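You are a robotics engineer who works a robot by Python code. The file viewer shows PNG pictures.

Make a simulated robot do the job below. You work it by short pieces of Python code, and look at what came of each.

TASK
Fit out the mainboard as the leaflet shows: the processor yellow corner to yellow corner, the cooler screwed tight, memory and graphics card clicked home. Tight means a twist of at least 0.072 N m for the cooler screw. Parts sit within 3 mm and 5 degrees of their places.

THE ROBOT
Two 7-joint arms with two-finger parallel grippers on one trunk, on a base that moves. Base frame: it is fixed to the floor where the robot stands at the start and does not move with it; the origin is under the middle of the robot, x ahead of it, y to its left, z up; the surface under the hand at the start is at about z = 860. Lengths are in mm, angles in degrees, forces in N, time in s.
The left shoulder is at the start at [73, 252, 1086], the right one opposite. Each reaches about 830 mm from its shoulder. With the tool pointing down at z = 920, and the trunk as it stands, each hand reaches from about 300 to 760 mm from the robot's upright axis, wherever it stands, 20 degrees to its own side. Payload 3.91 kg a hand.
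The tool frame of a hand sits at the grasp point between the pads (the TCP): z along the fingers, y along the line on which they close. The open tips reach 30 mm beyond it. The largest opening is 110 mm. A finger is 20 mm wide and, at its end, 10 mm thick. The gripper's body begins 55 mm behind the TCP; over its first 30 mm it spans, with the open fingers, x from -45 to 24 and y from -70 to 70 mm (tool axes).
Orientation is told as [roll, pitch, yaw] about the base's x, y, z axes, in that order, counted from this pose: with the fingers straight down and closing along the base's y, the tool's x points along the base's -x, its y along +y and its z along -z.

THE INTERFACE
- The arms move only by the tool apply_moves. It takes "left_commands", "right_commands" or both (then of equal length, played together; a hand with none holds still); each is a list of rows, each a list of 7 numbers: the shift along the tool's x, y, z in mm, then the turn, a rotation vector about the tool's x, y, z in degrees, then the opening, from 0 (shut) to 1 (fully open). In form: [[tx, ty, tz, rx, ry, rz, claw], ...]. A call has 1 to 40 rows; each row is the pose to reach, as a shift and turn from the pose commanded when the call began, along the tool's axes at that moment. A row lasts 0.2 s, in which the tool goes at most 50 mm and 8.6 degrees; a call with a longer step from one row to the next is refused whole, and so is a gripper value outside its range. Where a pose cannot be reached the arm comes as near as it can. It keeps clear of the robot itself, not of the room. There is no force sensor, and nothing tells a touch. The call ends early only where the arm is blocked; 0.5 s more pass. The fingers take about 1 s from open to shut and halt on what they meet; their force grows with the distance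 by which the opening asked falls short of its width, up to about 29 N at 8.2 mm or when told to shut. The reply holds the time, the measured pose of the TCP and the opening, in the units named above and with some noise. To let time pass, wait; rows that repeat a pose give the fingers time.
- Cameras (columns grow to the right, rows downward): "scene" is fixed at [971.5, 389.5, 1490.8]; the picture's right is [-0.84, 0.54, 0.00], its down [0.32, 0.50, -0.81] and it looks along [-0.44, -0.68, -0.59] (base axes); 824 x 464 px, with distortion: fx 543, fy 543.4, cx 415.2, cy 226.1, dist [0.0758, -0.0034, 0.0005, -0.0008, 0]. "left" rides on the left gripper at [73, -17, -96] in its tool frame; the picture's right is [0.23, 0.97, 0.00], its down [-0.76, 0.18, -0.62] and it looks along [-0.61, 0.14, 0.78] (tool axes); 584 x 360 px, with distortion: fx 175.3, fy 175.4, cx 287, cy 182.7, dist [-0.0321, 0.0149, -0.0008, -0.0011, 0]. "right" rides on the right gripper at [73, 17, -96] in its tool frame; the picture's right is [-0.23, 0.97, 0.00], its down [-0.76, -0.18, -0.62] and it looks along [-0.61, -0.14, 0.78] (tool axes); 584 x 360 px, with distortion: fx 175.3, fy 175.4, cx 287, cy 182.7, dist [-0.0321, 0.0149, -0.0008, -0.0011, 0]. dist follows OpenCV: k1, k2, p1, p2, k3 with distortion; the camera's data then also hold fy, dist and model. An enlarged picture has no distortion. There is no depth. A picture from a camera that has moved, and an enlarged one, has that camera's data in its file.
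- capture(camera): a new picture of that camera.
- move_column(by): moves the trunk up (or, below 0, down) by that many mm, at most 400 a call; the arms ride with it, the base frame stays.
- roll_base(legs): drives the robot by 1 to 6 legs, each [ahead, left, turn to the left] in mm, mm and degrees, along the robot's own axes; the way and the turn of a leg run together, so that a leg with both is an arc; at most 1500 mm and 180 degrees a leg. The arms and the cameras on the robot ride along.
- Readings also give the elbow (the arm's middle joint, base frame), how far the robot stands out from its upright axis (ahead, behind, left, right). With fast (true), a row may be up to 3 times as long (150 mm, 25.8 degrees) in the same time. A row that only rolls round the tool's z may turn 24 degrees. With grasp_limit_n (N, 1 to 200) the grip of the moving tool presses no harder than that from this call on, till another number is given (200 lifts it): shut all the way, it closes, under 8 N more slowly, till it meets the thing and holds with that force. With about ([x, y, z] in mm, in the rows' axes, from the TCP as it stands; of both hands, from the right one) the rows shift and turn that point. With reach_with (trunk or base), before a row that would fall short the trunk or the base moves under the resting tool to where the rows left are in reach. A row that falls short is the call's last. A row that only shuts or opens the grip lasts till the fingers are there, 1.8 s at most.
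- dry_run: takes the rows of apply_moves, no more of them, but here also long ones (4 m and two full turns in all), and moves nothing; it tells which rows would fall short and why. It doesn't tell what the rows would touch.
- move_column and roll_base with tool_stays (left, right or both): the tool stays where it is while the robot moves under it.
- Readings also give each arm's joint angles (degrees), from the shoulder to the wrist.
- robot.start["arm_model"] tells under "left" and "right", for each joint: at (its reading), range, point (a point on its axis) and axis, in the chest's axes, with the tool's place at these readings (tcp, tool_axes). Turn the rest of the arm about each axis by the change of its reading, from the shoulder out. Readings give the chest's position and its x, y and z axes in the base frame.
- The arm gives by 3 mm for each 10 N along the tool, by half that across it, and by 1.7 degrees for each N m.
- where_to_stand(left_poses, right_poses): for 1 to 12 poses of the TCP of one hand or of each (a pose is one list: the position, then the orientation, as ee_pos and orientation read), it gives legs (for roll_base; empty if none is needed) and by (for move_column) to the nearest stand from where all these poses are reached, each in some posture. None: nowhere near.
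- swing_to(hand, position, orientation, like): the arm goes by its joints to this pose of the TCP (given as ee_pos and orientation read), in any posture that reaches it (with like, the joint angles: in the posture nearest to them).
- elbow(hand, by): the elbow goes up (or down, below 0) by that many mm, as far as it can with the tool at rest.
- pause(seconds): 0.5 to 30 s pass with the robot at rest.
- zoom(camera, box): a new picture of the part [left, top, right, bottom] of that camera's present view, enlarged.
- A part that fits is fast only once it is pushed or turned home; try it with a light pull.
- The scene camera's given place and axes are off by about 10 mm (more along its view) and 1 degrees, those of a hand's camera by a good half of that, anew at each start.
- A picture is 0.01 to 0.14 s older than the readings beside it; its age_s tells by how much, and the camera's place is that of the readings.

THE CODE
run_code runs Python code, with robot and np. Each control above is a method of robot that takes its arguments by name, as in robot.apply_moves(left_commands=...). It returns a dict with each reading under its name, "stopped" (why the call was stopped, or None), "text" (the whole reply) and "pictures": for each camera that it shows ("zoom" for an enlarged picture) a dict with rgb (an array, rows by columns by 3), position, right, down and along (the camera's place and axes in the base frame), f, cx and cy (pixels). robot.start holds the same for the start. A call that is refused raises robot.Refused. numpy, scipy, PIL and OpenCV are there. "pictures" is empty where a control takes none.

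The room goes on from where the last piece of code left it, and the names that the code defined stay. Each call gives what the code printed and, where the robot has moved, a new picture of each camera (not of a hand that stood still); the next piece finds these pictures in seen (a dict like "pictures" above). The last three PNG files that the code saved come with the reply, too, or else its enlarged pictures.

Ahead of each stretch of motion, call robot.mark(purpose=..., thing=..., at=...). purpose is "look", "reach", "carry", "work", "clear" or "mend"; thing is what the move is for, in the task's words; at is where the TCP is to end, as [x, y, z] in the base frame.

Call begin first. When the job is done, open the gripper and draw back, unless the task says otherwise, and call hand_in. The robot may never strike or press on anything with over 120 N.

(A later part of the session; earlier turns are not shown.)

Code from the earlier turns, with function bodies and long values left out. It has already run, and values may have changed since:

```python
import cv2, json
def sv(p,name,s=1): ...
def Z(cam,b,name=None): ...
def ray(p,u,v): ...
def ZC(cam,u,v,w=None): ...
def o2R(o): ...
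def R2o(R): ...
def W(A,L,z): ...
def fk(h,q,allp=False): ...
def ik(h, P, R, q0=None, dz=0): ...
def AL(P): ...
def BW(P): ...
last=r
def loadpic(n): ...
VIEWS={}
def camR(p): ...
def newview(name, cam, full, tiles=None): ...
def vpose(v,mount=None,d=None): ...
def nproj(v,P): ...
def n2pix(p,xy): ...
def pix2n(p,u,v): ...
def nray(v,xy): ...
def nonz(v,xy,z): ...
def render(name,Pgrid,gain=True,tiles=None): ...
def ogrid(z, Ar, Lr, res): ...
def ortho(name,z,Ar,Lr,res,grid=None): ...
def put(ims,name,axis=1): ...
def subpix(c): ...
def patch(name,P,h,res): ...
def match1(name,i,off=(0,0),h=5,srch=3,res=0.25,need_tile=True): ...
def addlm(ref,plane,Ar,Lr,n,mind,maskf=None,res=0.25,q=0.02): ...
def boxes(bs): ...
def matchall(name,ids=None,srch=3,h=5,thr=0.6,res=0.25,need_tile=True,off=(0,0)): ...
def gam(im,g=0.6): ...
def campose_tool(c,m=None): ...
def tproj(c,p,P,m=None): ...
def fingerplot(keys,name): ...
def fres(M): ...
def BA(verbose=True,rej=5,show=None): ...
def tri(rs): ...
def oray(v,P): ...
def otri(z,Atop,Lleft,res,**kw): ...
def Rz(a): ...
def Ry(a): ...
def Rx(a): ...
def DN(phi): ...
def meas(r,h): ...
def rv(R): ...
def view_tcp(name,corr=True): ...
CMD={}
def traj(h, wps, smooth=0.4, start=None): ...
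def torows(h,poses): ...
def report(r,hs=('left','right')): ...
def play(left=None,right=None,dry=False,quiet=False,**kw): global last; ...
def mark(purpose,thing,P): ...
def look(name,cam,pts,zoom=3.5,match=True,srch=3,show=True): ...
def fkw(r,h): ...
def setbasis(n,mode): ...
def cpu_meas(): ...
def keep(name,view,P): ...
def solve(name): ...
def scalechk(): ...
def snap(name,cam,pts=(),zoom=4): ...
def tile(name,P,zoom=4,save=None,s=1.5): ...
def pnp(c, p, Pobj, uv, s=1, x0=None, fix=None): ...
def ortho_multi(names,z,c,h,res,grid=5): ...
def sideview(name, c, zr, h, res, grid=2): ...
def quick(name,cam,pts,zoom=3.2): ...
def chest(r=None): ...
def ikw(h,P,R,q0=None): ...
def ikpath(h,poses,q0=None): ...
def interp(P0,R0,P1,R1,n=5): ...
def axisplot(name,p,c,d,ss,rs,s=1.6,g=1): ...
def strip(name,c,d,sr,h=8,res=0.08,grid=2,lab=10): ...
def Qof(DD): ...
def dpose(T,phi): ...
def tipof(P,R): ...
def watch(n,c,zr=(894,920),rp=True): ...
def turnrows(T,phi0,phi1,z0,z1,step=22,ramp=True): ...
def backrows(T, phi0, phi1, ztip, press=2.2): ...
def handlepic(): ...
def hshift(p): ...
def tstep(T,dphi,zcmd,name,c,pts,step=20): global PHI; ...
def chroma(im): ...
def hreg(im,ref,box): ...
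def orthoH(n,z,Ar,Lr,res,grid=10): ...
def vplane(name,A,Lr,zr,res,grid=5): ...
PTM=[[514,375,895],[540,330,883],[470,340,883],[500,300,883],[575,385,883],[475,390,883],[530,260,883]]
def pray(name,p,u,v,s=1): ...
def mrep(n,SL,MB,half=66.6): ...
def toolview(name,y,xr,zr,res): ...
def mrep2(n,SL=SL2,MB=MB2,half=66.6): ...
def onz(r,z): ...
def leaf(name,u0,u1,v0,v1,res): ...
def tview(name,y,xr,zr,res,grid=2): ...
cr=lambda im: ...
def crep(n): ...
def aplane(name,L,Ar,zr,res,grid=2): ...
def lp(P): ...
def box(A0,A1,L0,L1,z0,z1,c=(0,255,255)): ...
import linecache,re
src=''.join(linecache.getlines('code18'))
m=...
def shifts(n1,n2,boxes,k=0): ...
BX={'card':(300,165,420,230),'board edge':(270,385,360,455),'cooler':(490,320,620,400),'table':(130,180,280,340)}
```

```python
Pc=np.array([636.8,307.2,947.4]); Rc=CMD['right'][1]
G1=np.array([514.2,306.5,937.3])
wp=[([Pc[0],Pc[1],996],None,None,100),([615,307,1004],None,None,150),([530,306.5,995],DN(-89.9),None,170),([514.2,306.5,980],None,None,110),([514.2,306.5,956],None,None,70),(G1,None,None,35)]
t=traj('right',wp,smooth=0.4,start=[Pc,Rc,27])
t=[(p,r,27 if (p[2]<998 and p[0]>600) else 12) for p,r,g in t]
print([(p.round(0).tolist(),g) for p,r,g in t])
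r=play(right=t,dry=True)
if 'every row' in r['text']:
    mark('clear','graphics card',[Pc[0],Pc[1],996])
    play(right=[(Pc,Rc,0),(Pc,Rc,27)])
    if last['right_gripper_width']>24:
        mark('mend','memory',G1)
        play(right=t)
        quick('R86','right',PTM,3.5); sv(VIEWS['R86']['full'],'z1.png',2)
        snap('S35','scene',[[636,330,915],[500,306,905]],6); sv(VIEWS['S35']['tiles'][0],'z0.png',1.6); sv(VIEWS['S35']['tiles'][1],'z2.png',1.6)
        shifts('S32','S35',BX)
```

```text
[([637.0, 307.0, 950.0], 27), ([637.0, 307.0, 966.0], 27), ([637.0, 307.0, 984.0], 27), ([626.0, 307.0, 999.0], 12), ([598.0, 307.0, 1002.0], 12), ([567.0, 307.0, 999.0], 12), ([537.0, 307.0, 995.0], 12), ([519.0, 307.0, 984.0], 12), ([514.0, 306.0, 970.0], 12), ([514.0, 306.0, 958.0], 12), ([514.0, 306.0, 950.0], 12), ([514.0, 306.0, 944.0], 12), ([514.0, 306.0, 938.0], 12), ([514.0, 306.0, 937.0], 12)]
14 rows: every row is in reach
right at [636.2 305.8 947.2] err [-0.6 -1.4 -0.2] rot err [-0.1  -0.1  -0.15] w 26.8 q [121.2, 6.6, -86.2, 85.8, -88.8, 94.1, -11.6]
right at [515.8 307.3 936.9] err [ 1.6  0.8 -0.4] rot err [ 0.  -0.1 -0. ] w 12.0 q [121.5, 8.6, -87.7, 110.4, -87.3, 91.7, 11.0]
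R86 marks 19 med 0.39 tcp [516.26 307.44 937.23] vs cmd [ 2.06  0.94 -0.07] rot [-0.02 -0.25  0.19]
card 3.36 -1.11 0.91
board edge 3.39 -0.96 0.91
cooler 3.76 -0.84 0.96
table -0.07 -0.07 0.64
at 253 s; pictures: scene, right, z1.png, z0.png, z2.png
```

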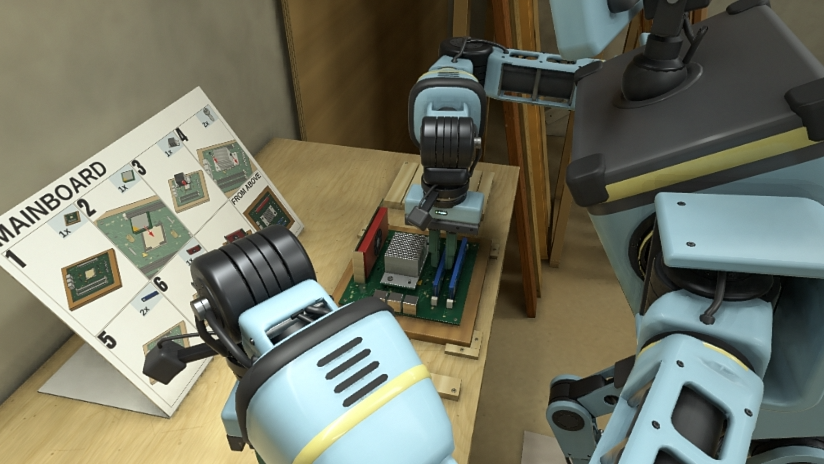

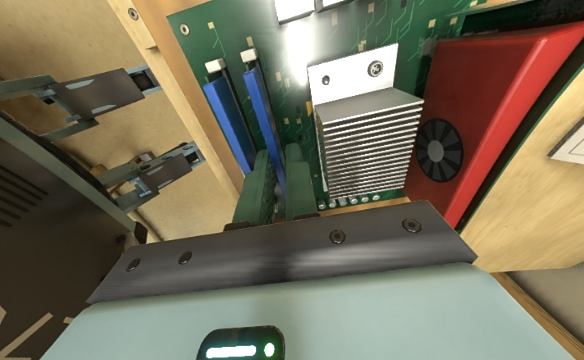

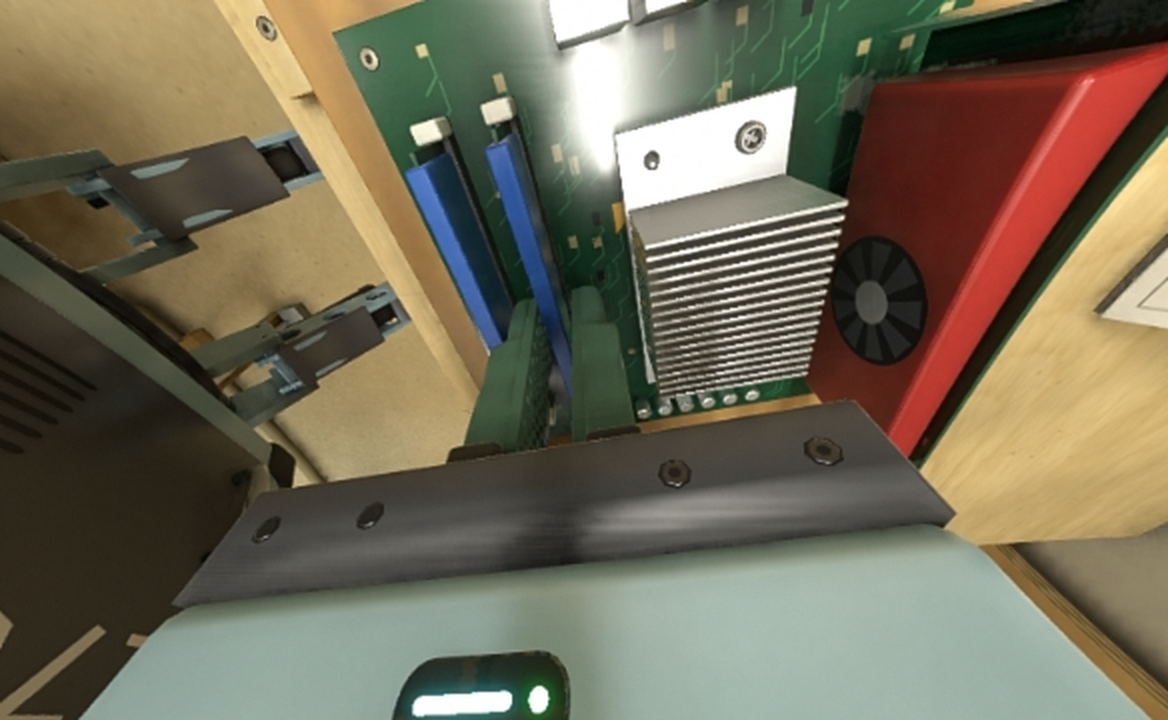

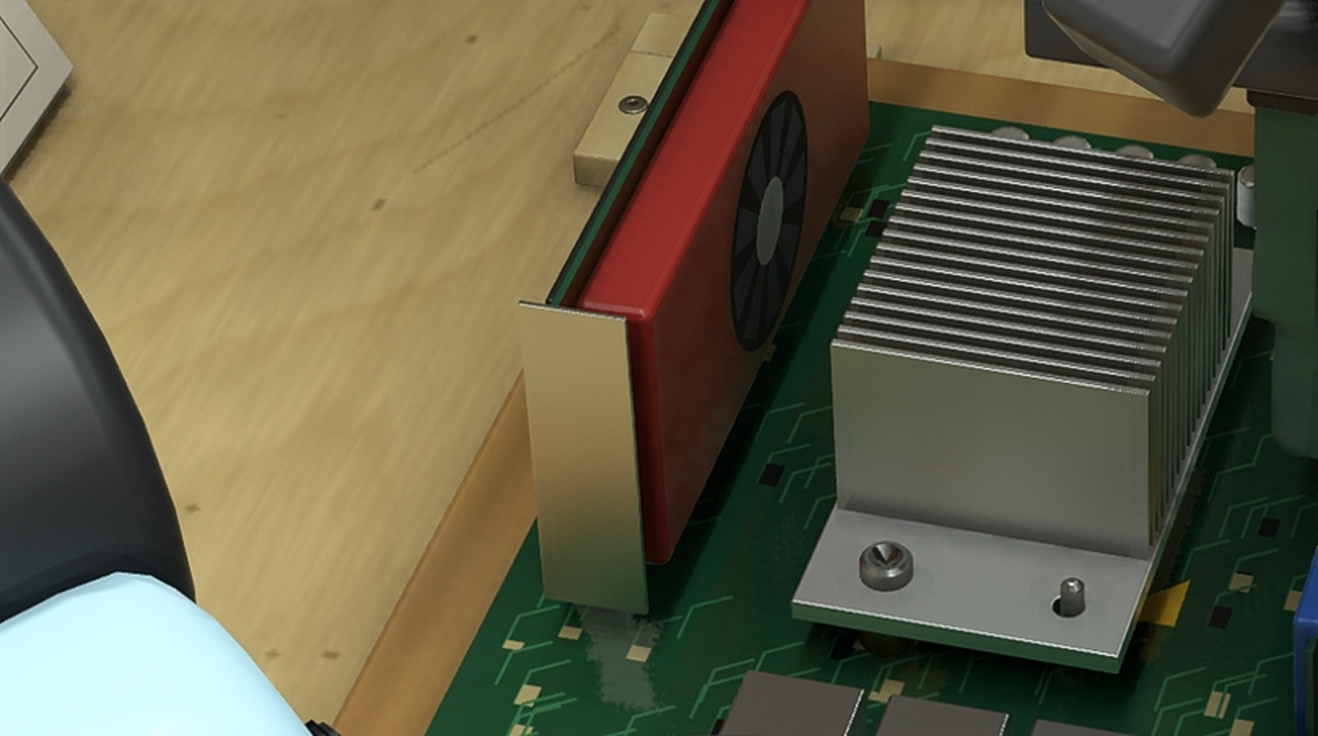

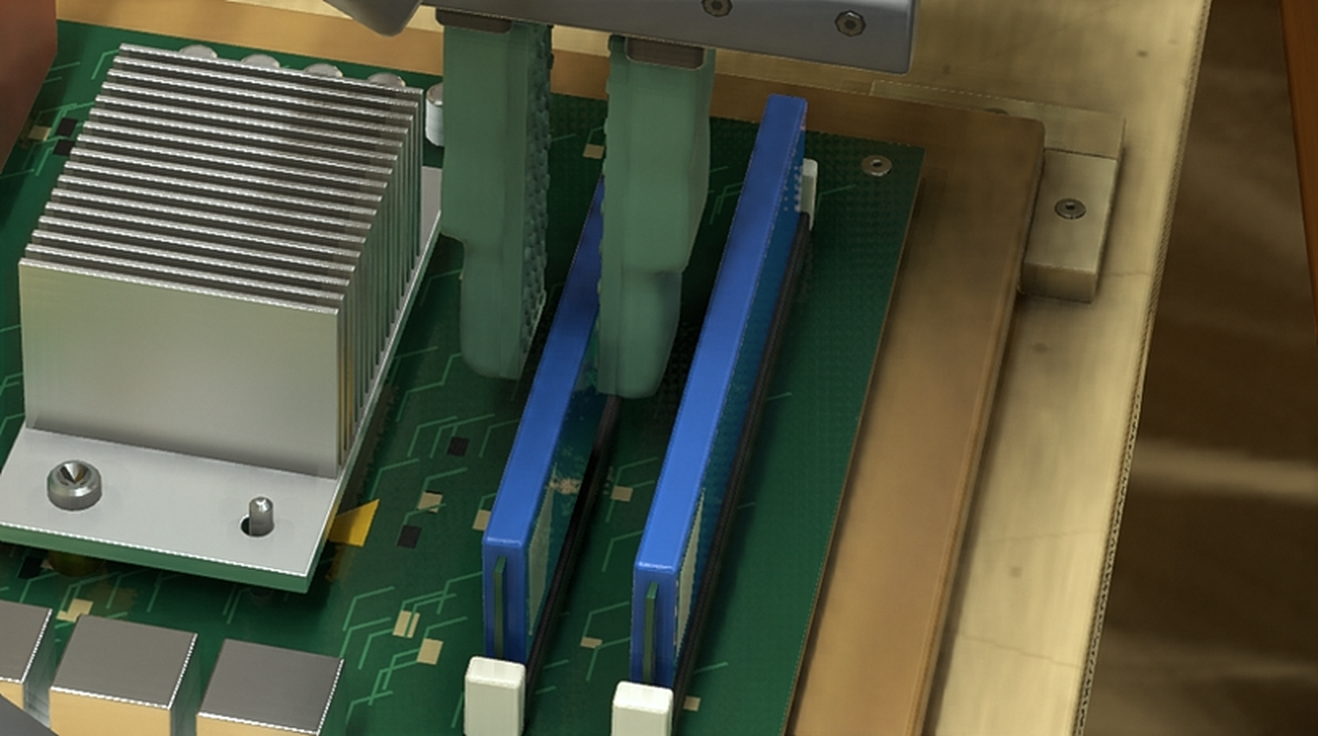

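```python
Rm=DN(-89.9); Ga=np.array([513.1,306.2,937.2])
play(right=[(Ga,Rm,12),(Ga,Rm,12),(Ga,Rm,0)])
quick('R87','right',PTM,3.5); tile('R87',[513.8,372,905],6)
snap('S36','scene',[[636,330,915],[500,306,905]],6); sv(VIEWS['S36']['tiles'][1],'z2.png',1.6)
put([toolview(n,(-8,8),(45,75),19.2,0.05) for n in ('R87','R66')],'z1.png',0)
```

```text
right at [512.2 306.4 936.3] err [-0.9  0.2 -0.9] rot err [-0.   0.1  0.1] w 6.0 q [121.5, 8.7, -87.7, 110.8, -87.2, 91.7, 11.3]
R87 marks 24 med 0.48 tcp [513.83 307.14 937.12] vs cmd [ 0.73  0.94 -0.08] rot [-0.08 -0.1   0.21]
at 254 s; pictures: scene, right, z2.png, z1.png
```

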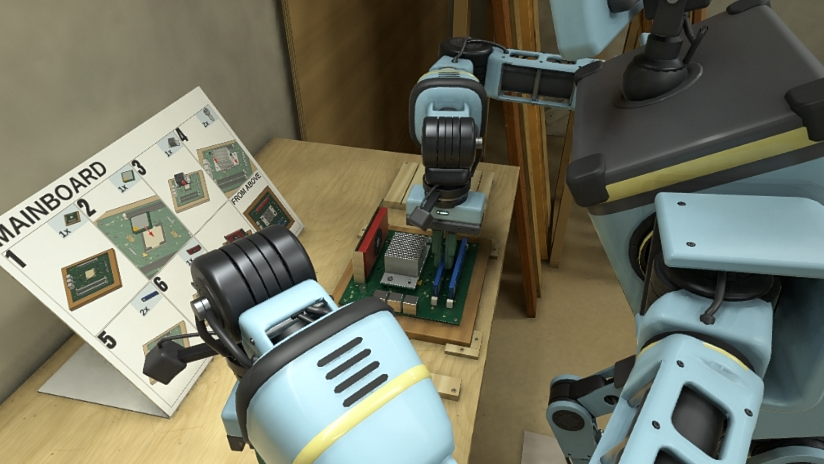

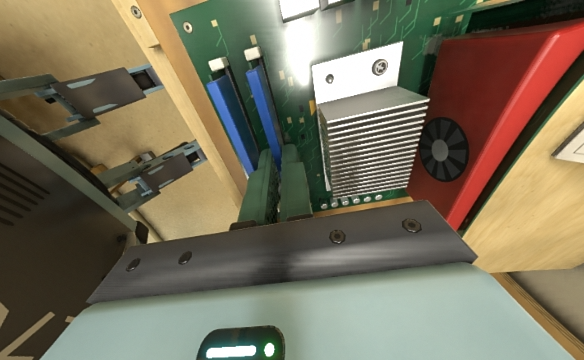

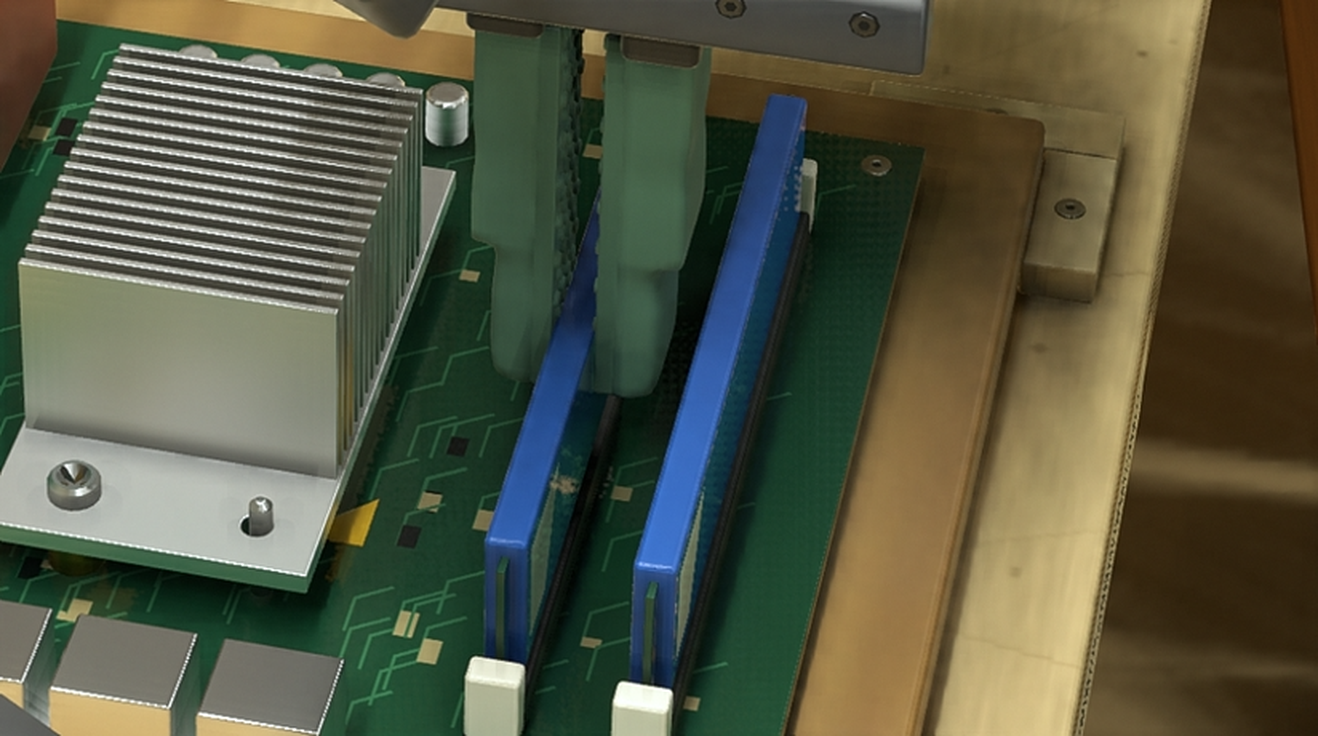

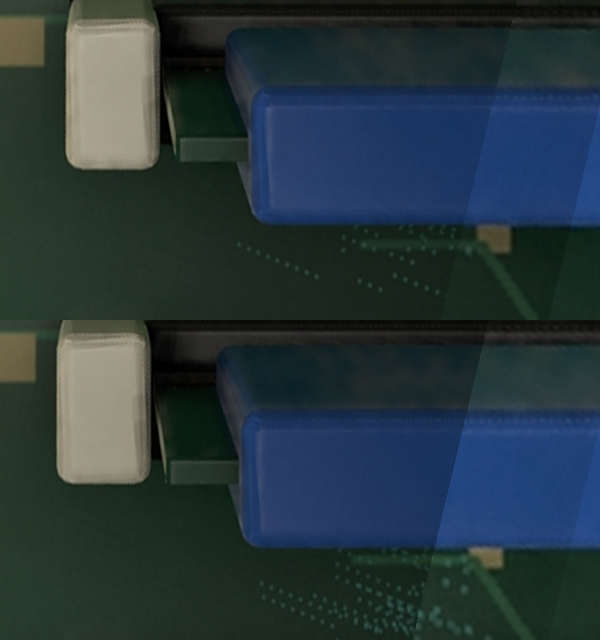

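```python
Gb=np.array([512.5,306.5,936.0]); Gp=np.array([512.5,306.5,927.0]); Gq=np.array([512.5,306.6,939.5])
play(right=traj('right',[(Gb,None,None,5),(Gp,None,None,12),(Gp,None,None,8,40,0.3),(Gq,None,None,20)],smooth=0.3))
quick('R88','right',PTM,3.5); tile('R88',[513.8,372,905],6)
snap('S37','scene',[[636,330,915],[500,306,905]],6); sv(VIEWS['S37']['tiles'][1],'z2.png',1.6)
put([toolview(n,(-8,8),(45,75),19.2,0.05) for n in ('R88','R66')],'z1.png',0)
BM={'stick1':(290,325,345,385),'stick2':(385,335,440,400),'latches':(280,405,430,460),'cooler':(10,270,180,360),'table':(640,100,720,200)}
shifts('S36','S37',BM,1)
```

```text
right at [511.9 306.4 936.1] err [-0.6 -0.2 -3.4] rot err [ 0.  -0.1 -0. ] w 6.0 q [121.4, 8.7, -87.6, 111.0, -87.3, 91.8, 11.5]
R88 marks 24 med 0.37 tcp [513.55 307.14 937.03] vs cmd [ 1.05  0.54 -2.47] rot [-0.07 -0.14  0.19]
stick1 1.08 0.15 0.8
stick2 0.03 -0.16 0.94
latches -0.02 -0.01 0.97
cooler -0.01 0.01 0.98
table -0.06 -0.06 0.93
at 257 s; pictures: scene, z2.png, z1.png
```

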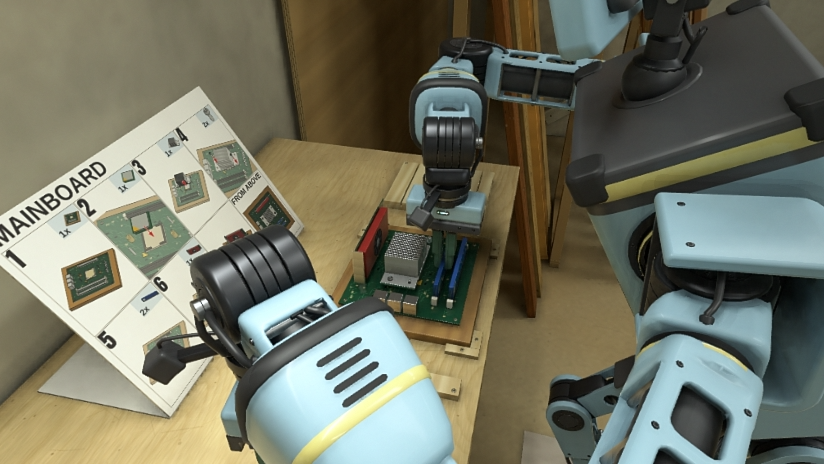

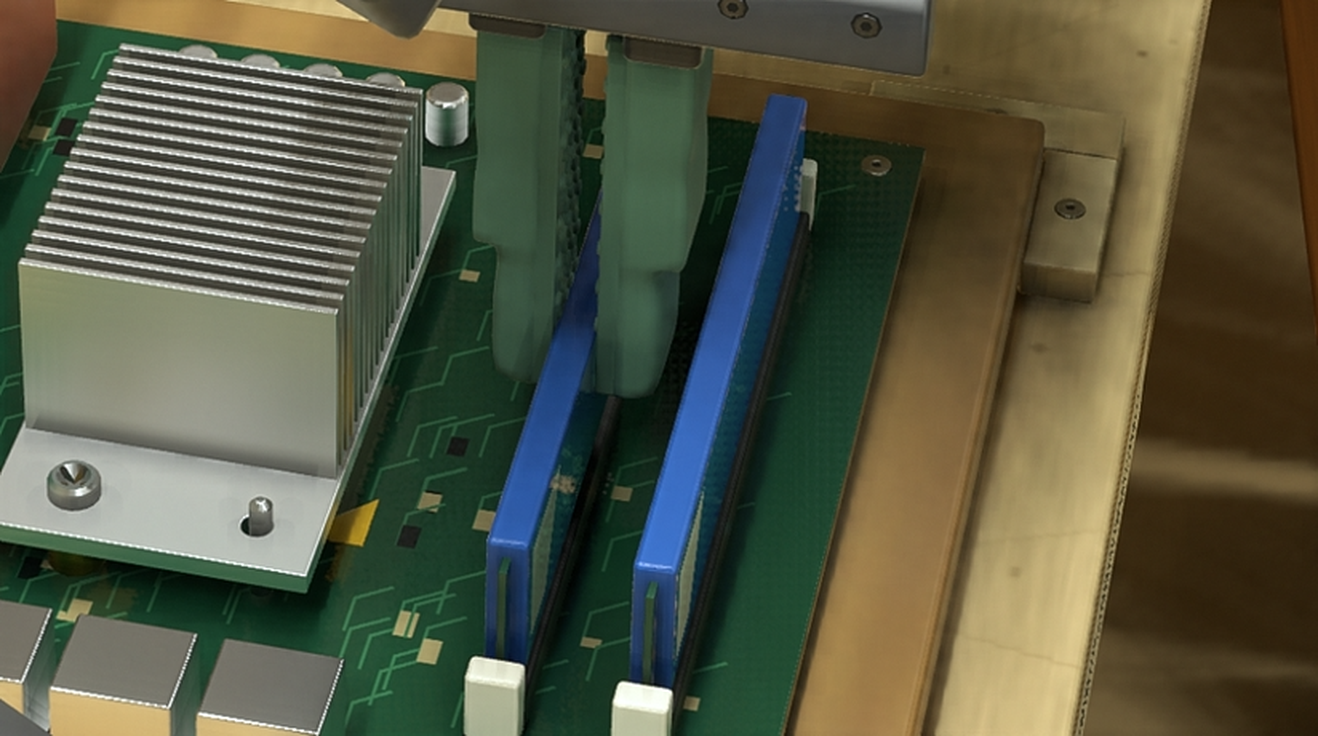

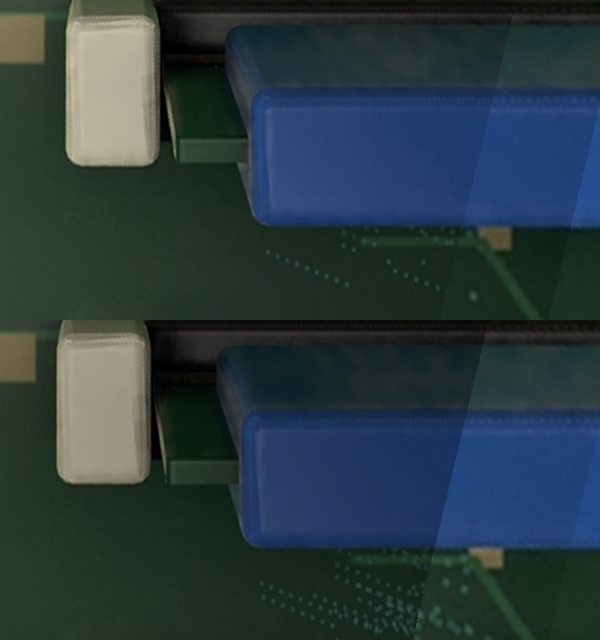

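```python
Pr=np.array([512.5,306.6,937.1]); PE=np.array([470,200,1060.])
t=traj('right',[([512.5,306.6,962],None,None,45),([512.5,306.6,1000],None,None,130),(PE,None,None,170)],smooth=0.4,start=[Pr,Rm,12])
t=[(p,r,12 if p[2]<1015 else 60) for p,r,g in t]
print([(p.round(0).tolist(),g) for p,r,g in t])
r=play(right=t,dry=True)
if 'every row' in r['text']:
    mark('clear','memory',PE)
    play(right=[(Pr,Rm,0),(Pr,Rm,12)])
    if last['right_gripper_width']>10:
        play(right=t)
        snap('S38','scene',[[636,330,915],[500,306,905]],6); sv(VIEWS['S38']['tiles'][1],'z2.png',1.6); sv(VIEWS['S38']['tiles'][0],'z1.png',1.6)
        shifts('S37','S38',BM,1); shifts('S37','S38',BX,0)
        tile('S38',[565,306,900],3.6,'z0.png',1.6)
```

```text
[([512.0, 307.0, 938.0], 12), ([512.0, 307.0, 945.0], 12), ([512.0, 307.0, 953.0], 12), ([512.0, 307.0, 963.0], 12), ([512.0, 307.0, 983.0], 12), ([509.0, 298.0, 1003.0], 12), ([500.0, 275.0, 1018.0], 60), ([490.0, 250.0, 1032.0], 60), ([480.0, 225.0, 1046.0], 60), ([472.0, 204.0, 1058.0], 60), ([470.0, 200.0, 1060.0], 60)]
11 rows: every row is in reach
right at [513.  306.4 938.4] err [ 0.5 -0.2  1.3] rot err [ 0.1 -0.1 -0. ] w 11.9 q [121.5, 8.7, -87.5, 110.9, -87.2, 91.9, 11.4]
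right at [ 470.2  199.7 1060.2] err [ 0.2 -0.3  0.2] rot err [ 0.2 -0.2  0.1] w 60.2 q [134.1, 26.6, -75.6, 126.4, -66.8, 98.3, 12.4]
stick1 -0.04 -0.24 0.77
stick2 -0.12 -0.01 0.87
latches 0.08 -0.05 0.95
cooler 0.04 0.03 0.98
table -0.04 0.12 0.84
card 0.08 -0.01 0.94
board edge 0.02 -0.03 0.93
cooler 0.52 0.01 0.96
table -0.15 -0.11 0.77
at 260 s; pictures: scene, right, z2.png, z1.png, z0.png
```

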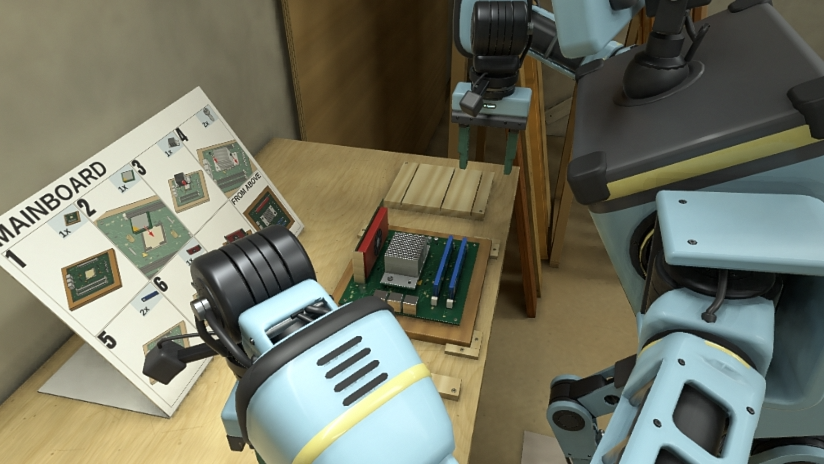

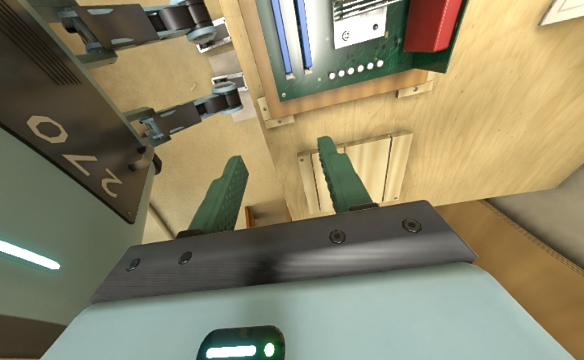

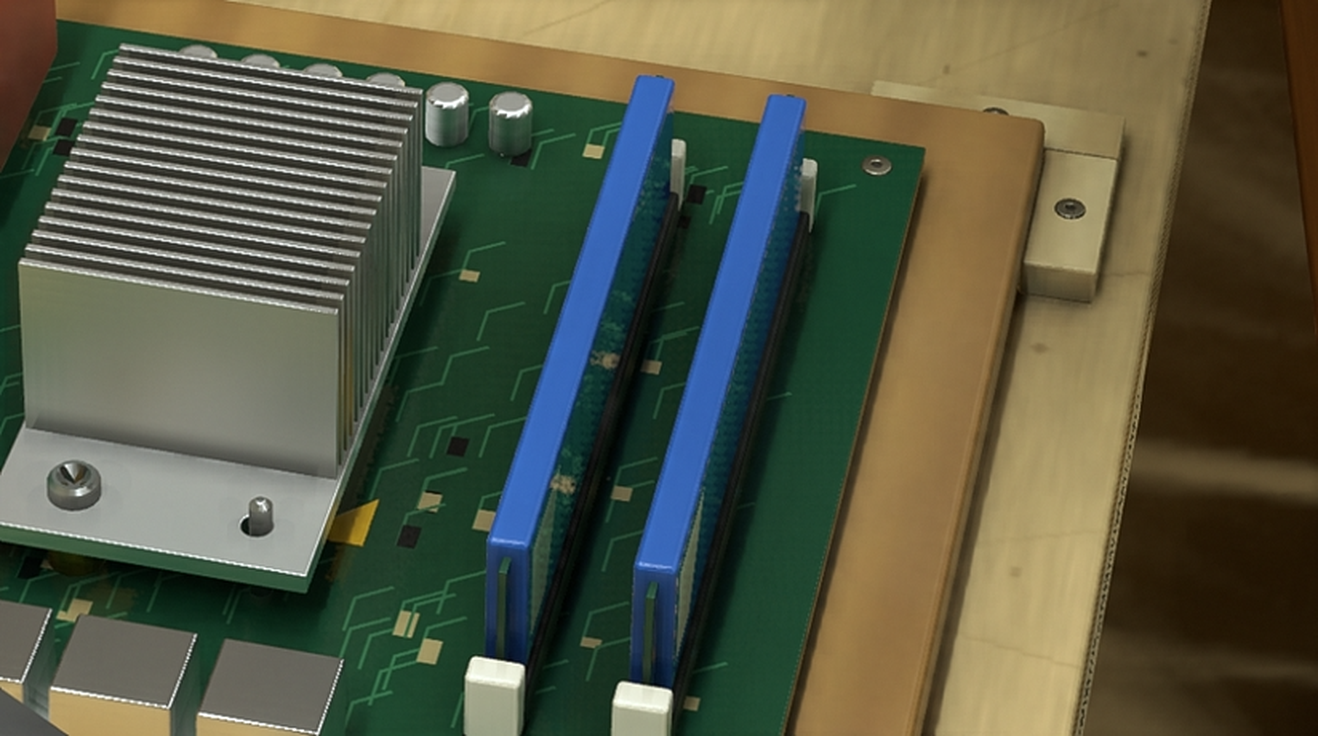

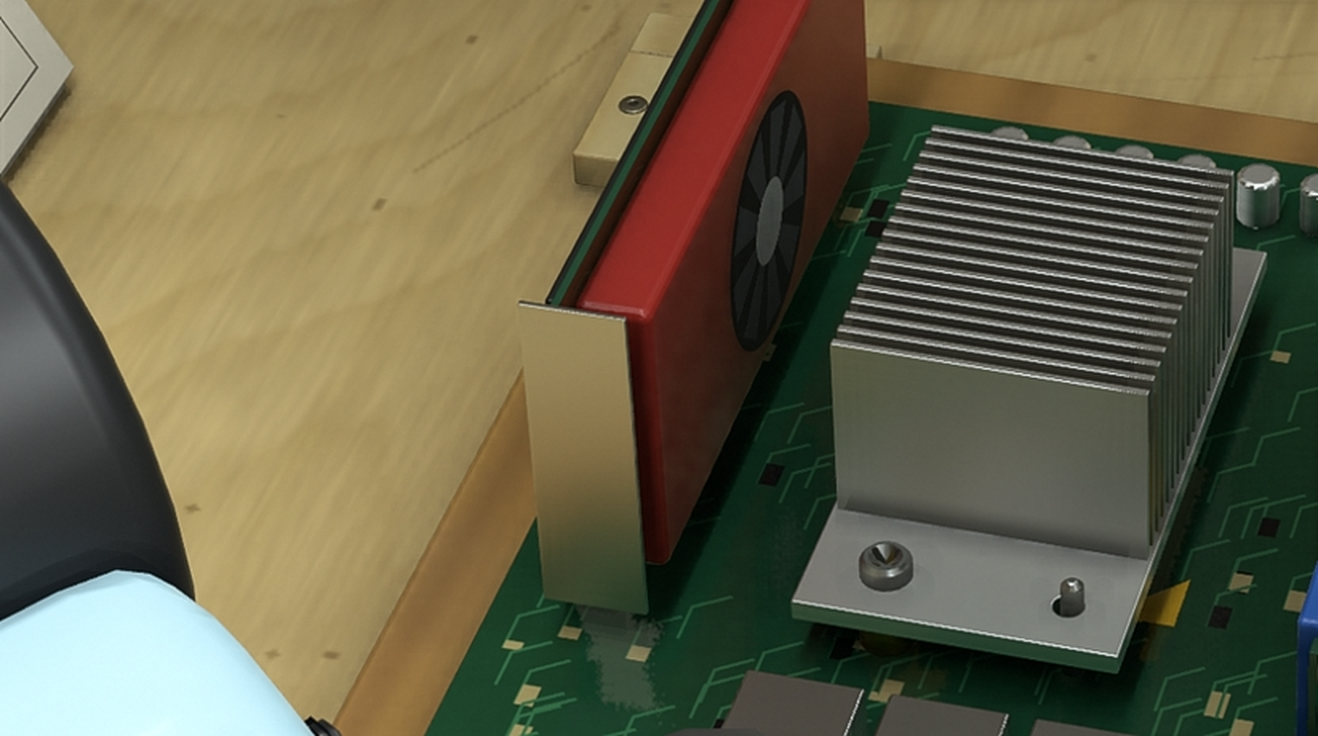

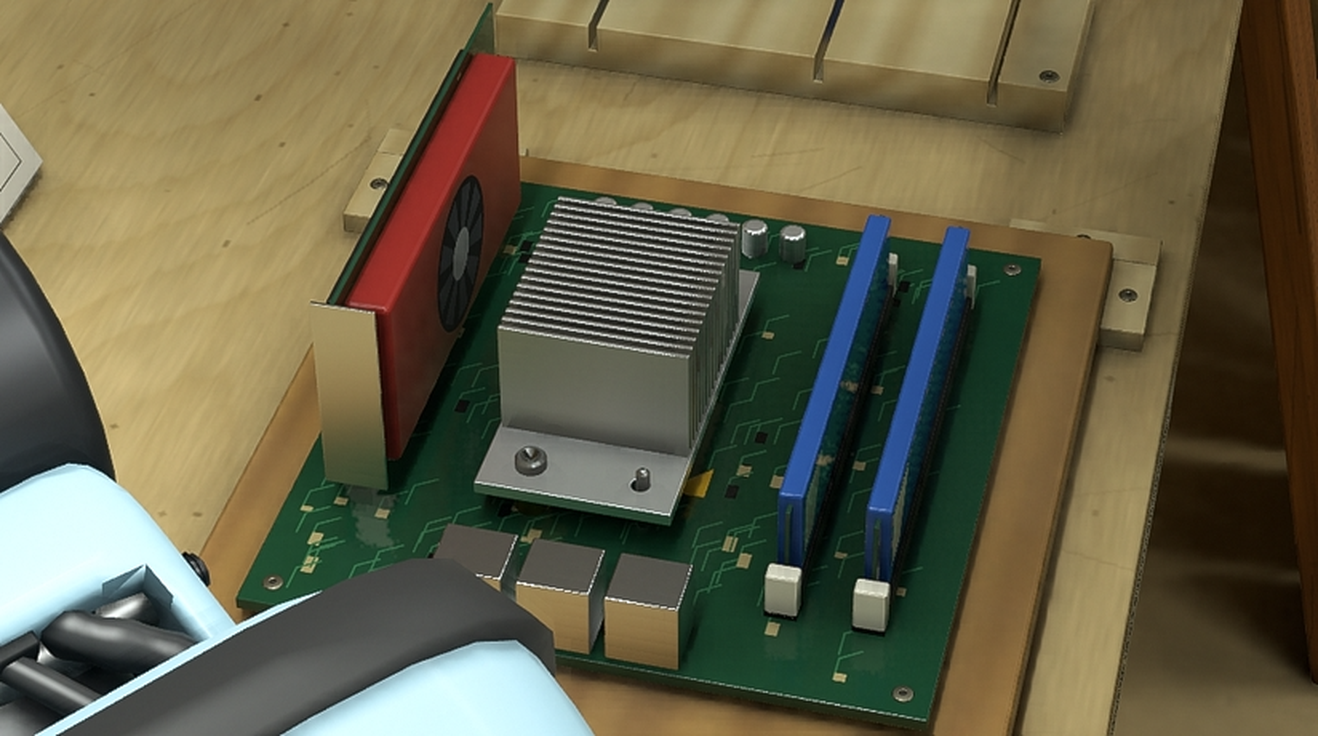

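```python
snap('R89','right',[],4)
tile('R89',[560,255,900],3.5,'z0.png',2)
snap('L38','left',[],4); sv(VIEWS['L38']['full'],'z1.png',2)
tile('S38',[640,230,940],6)
put([vplane('S38',640.2,(200,380),(880,965),0.15,5)],'z2.png')
print(last['left_gripper_width'],last['right_gripper_width'])
```

```text
59.4 60.2
at 260 s; pictures: z0.png, z1.png, z2.png
```

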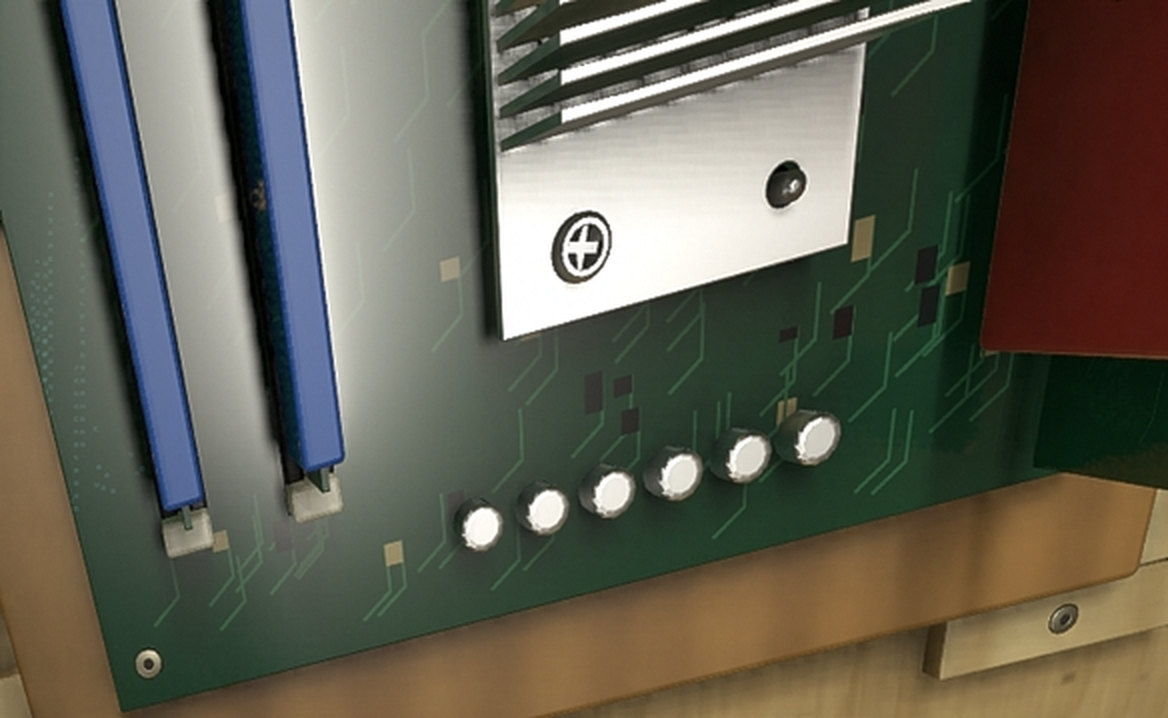

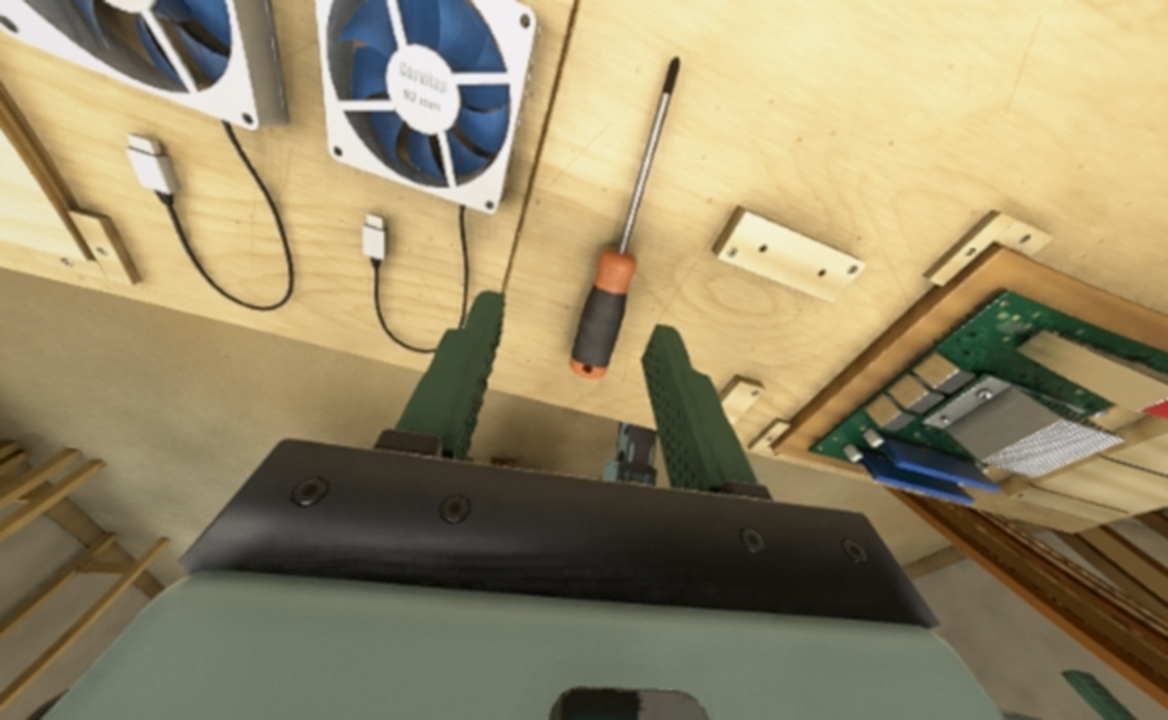

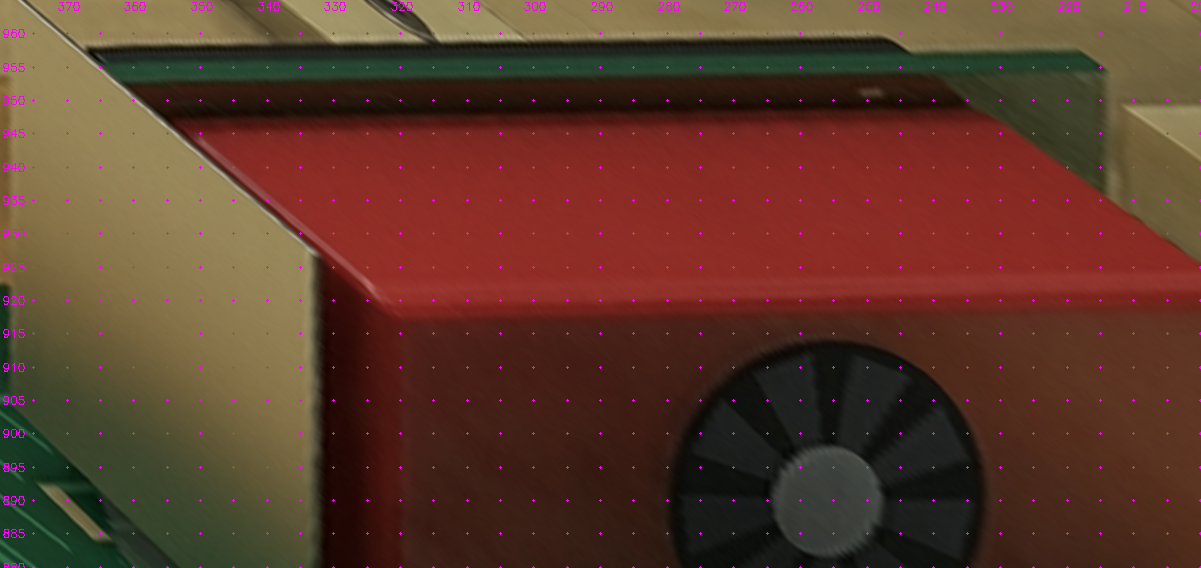

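Request:
hand_in()

```text
Handed in.
```

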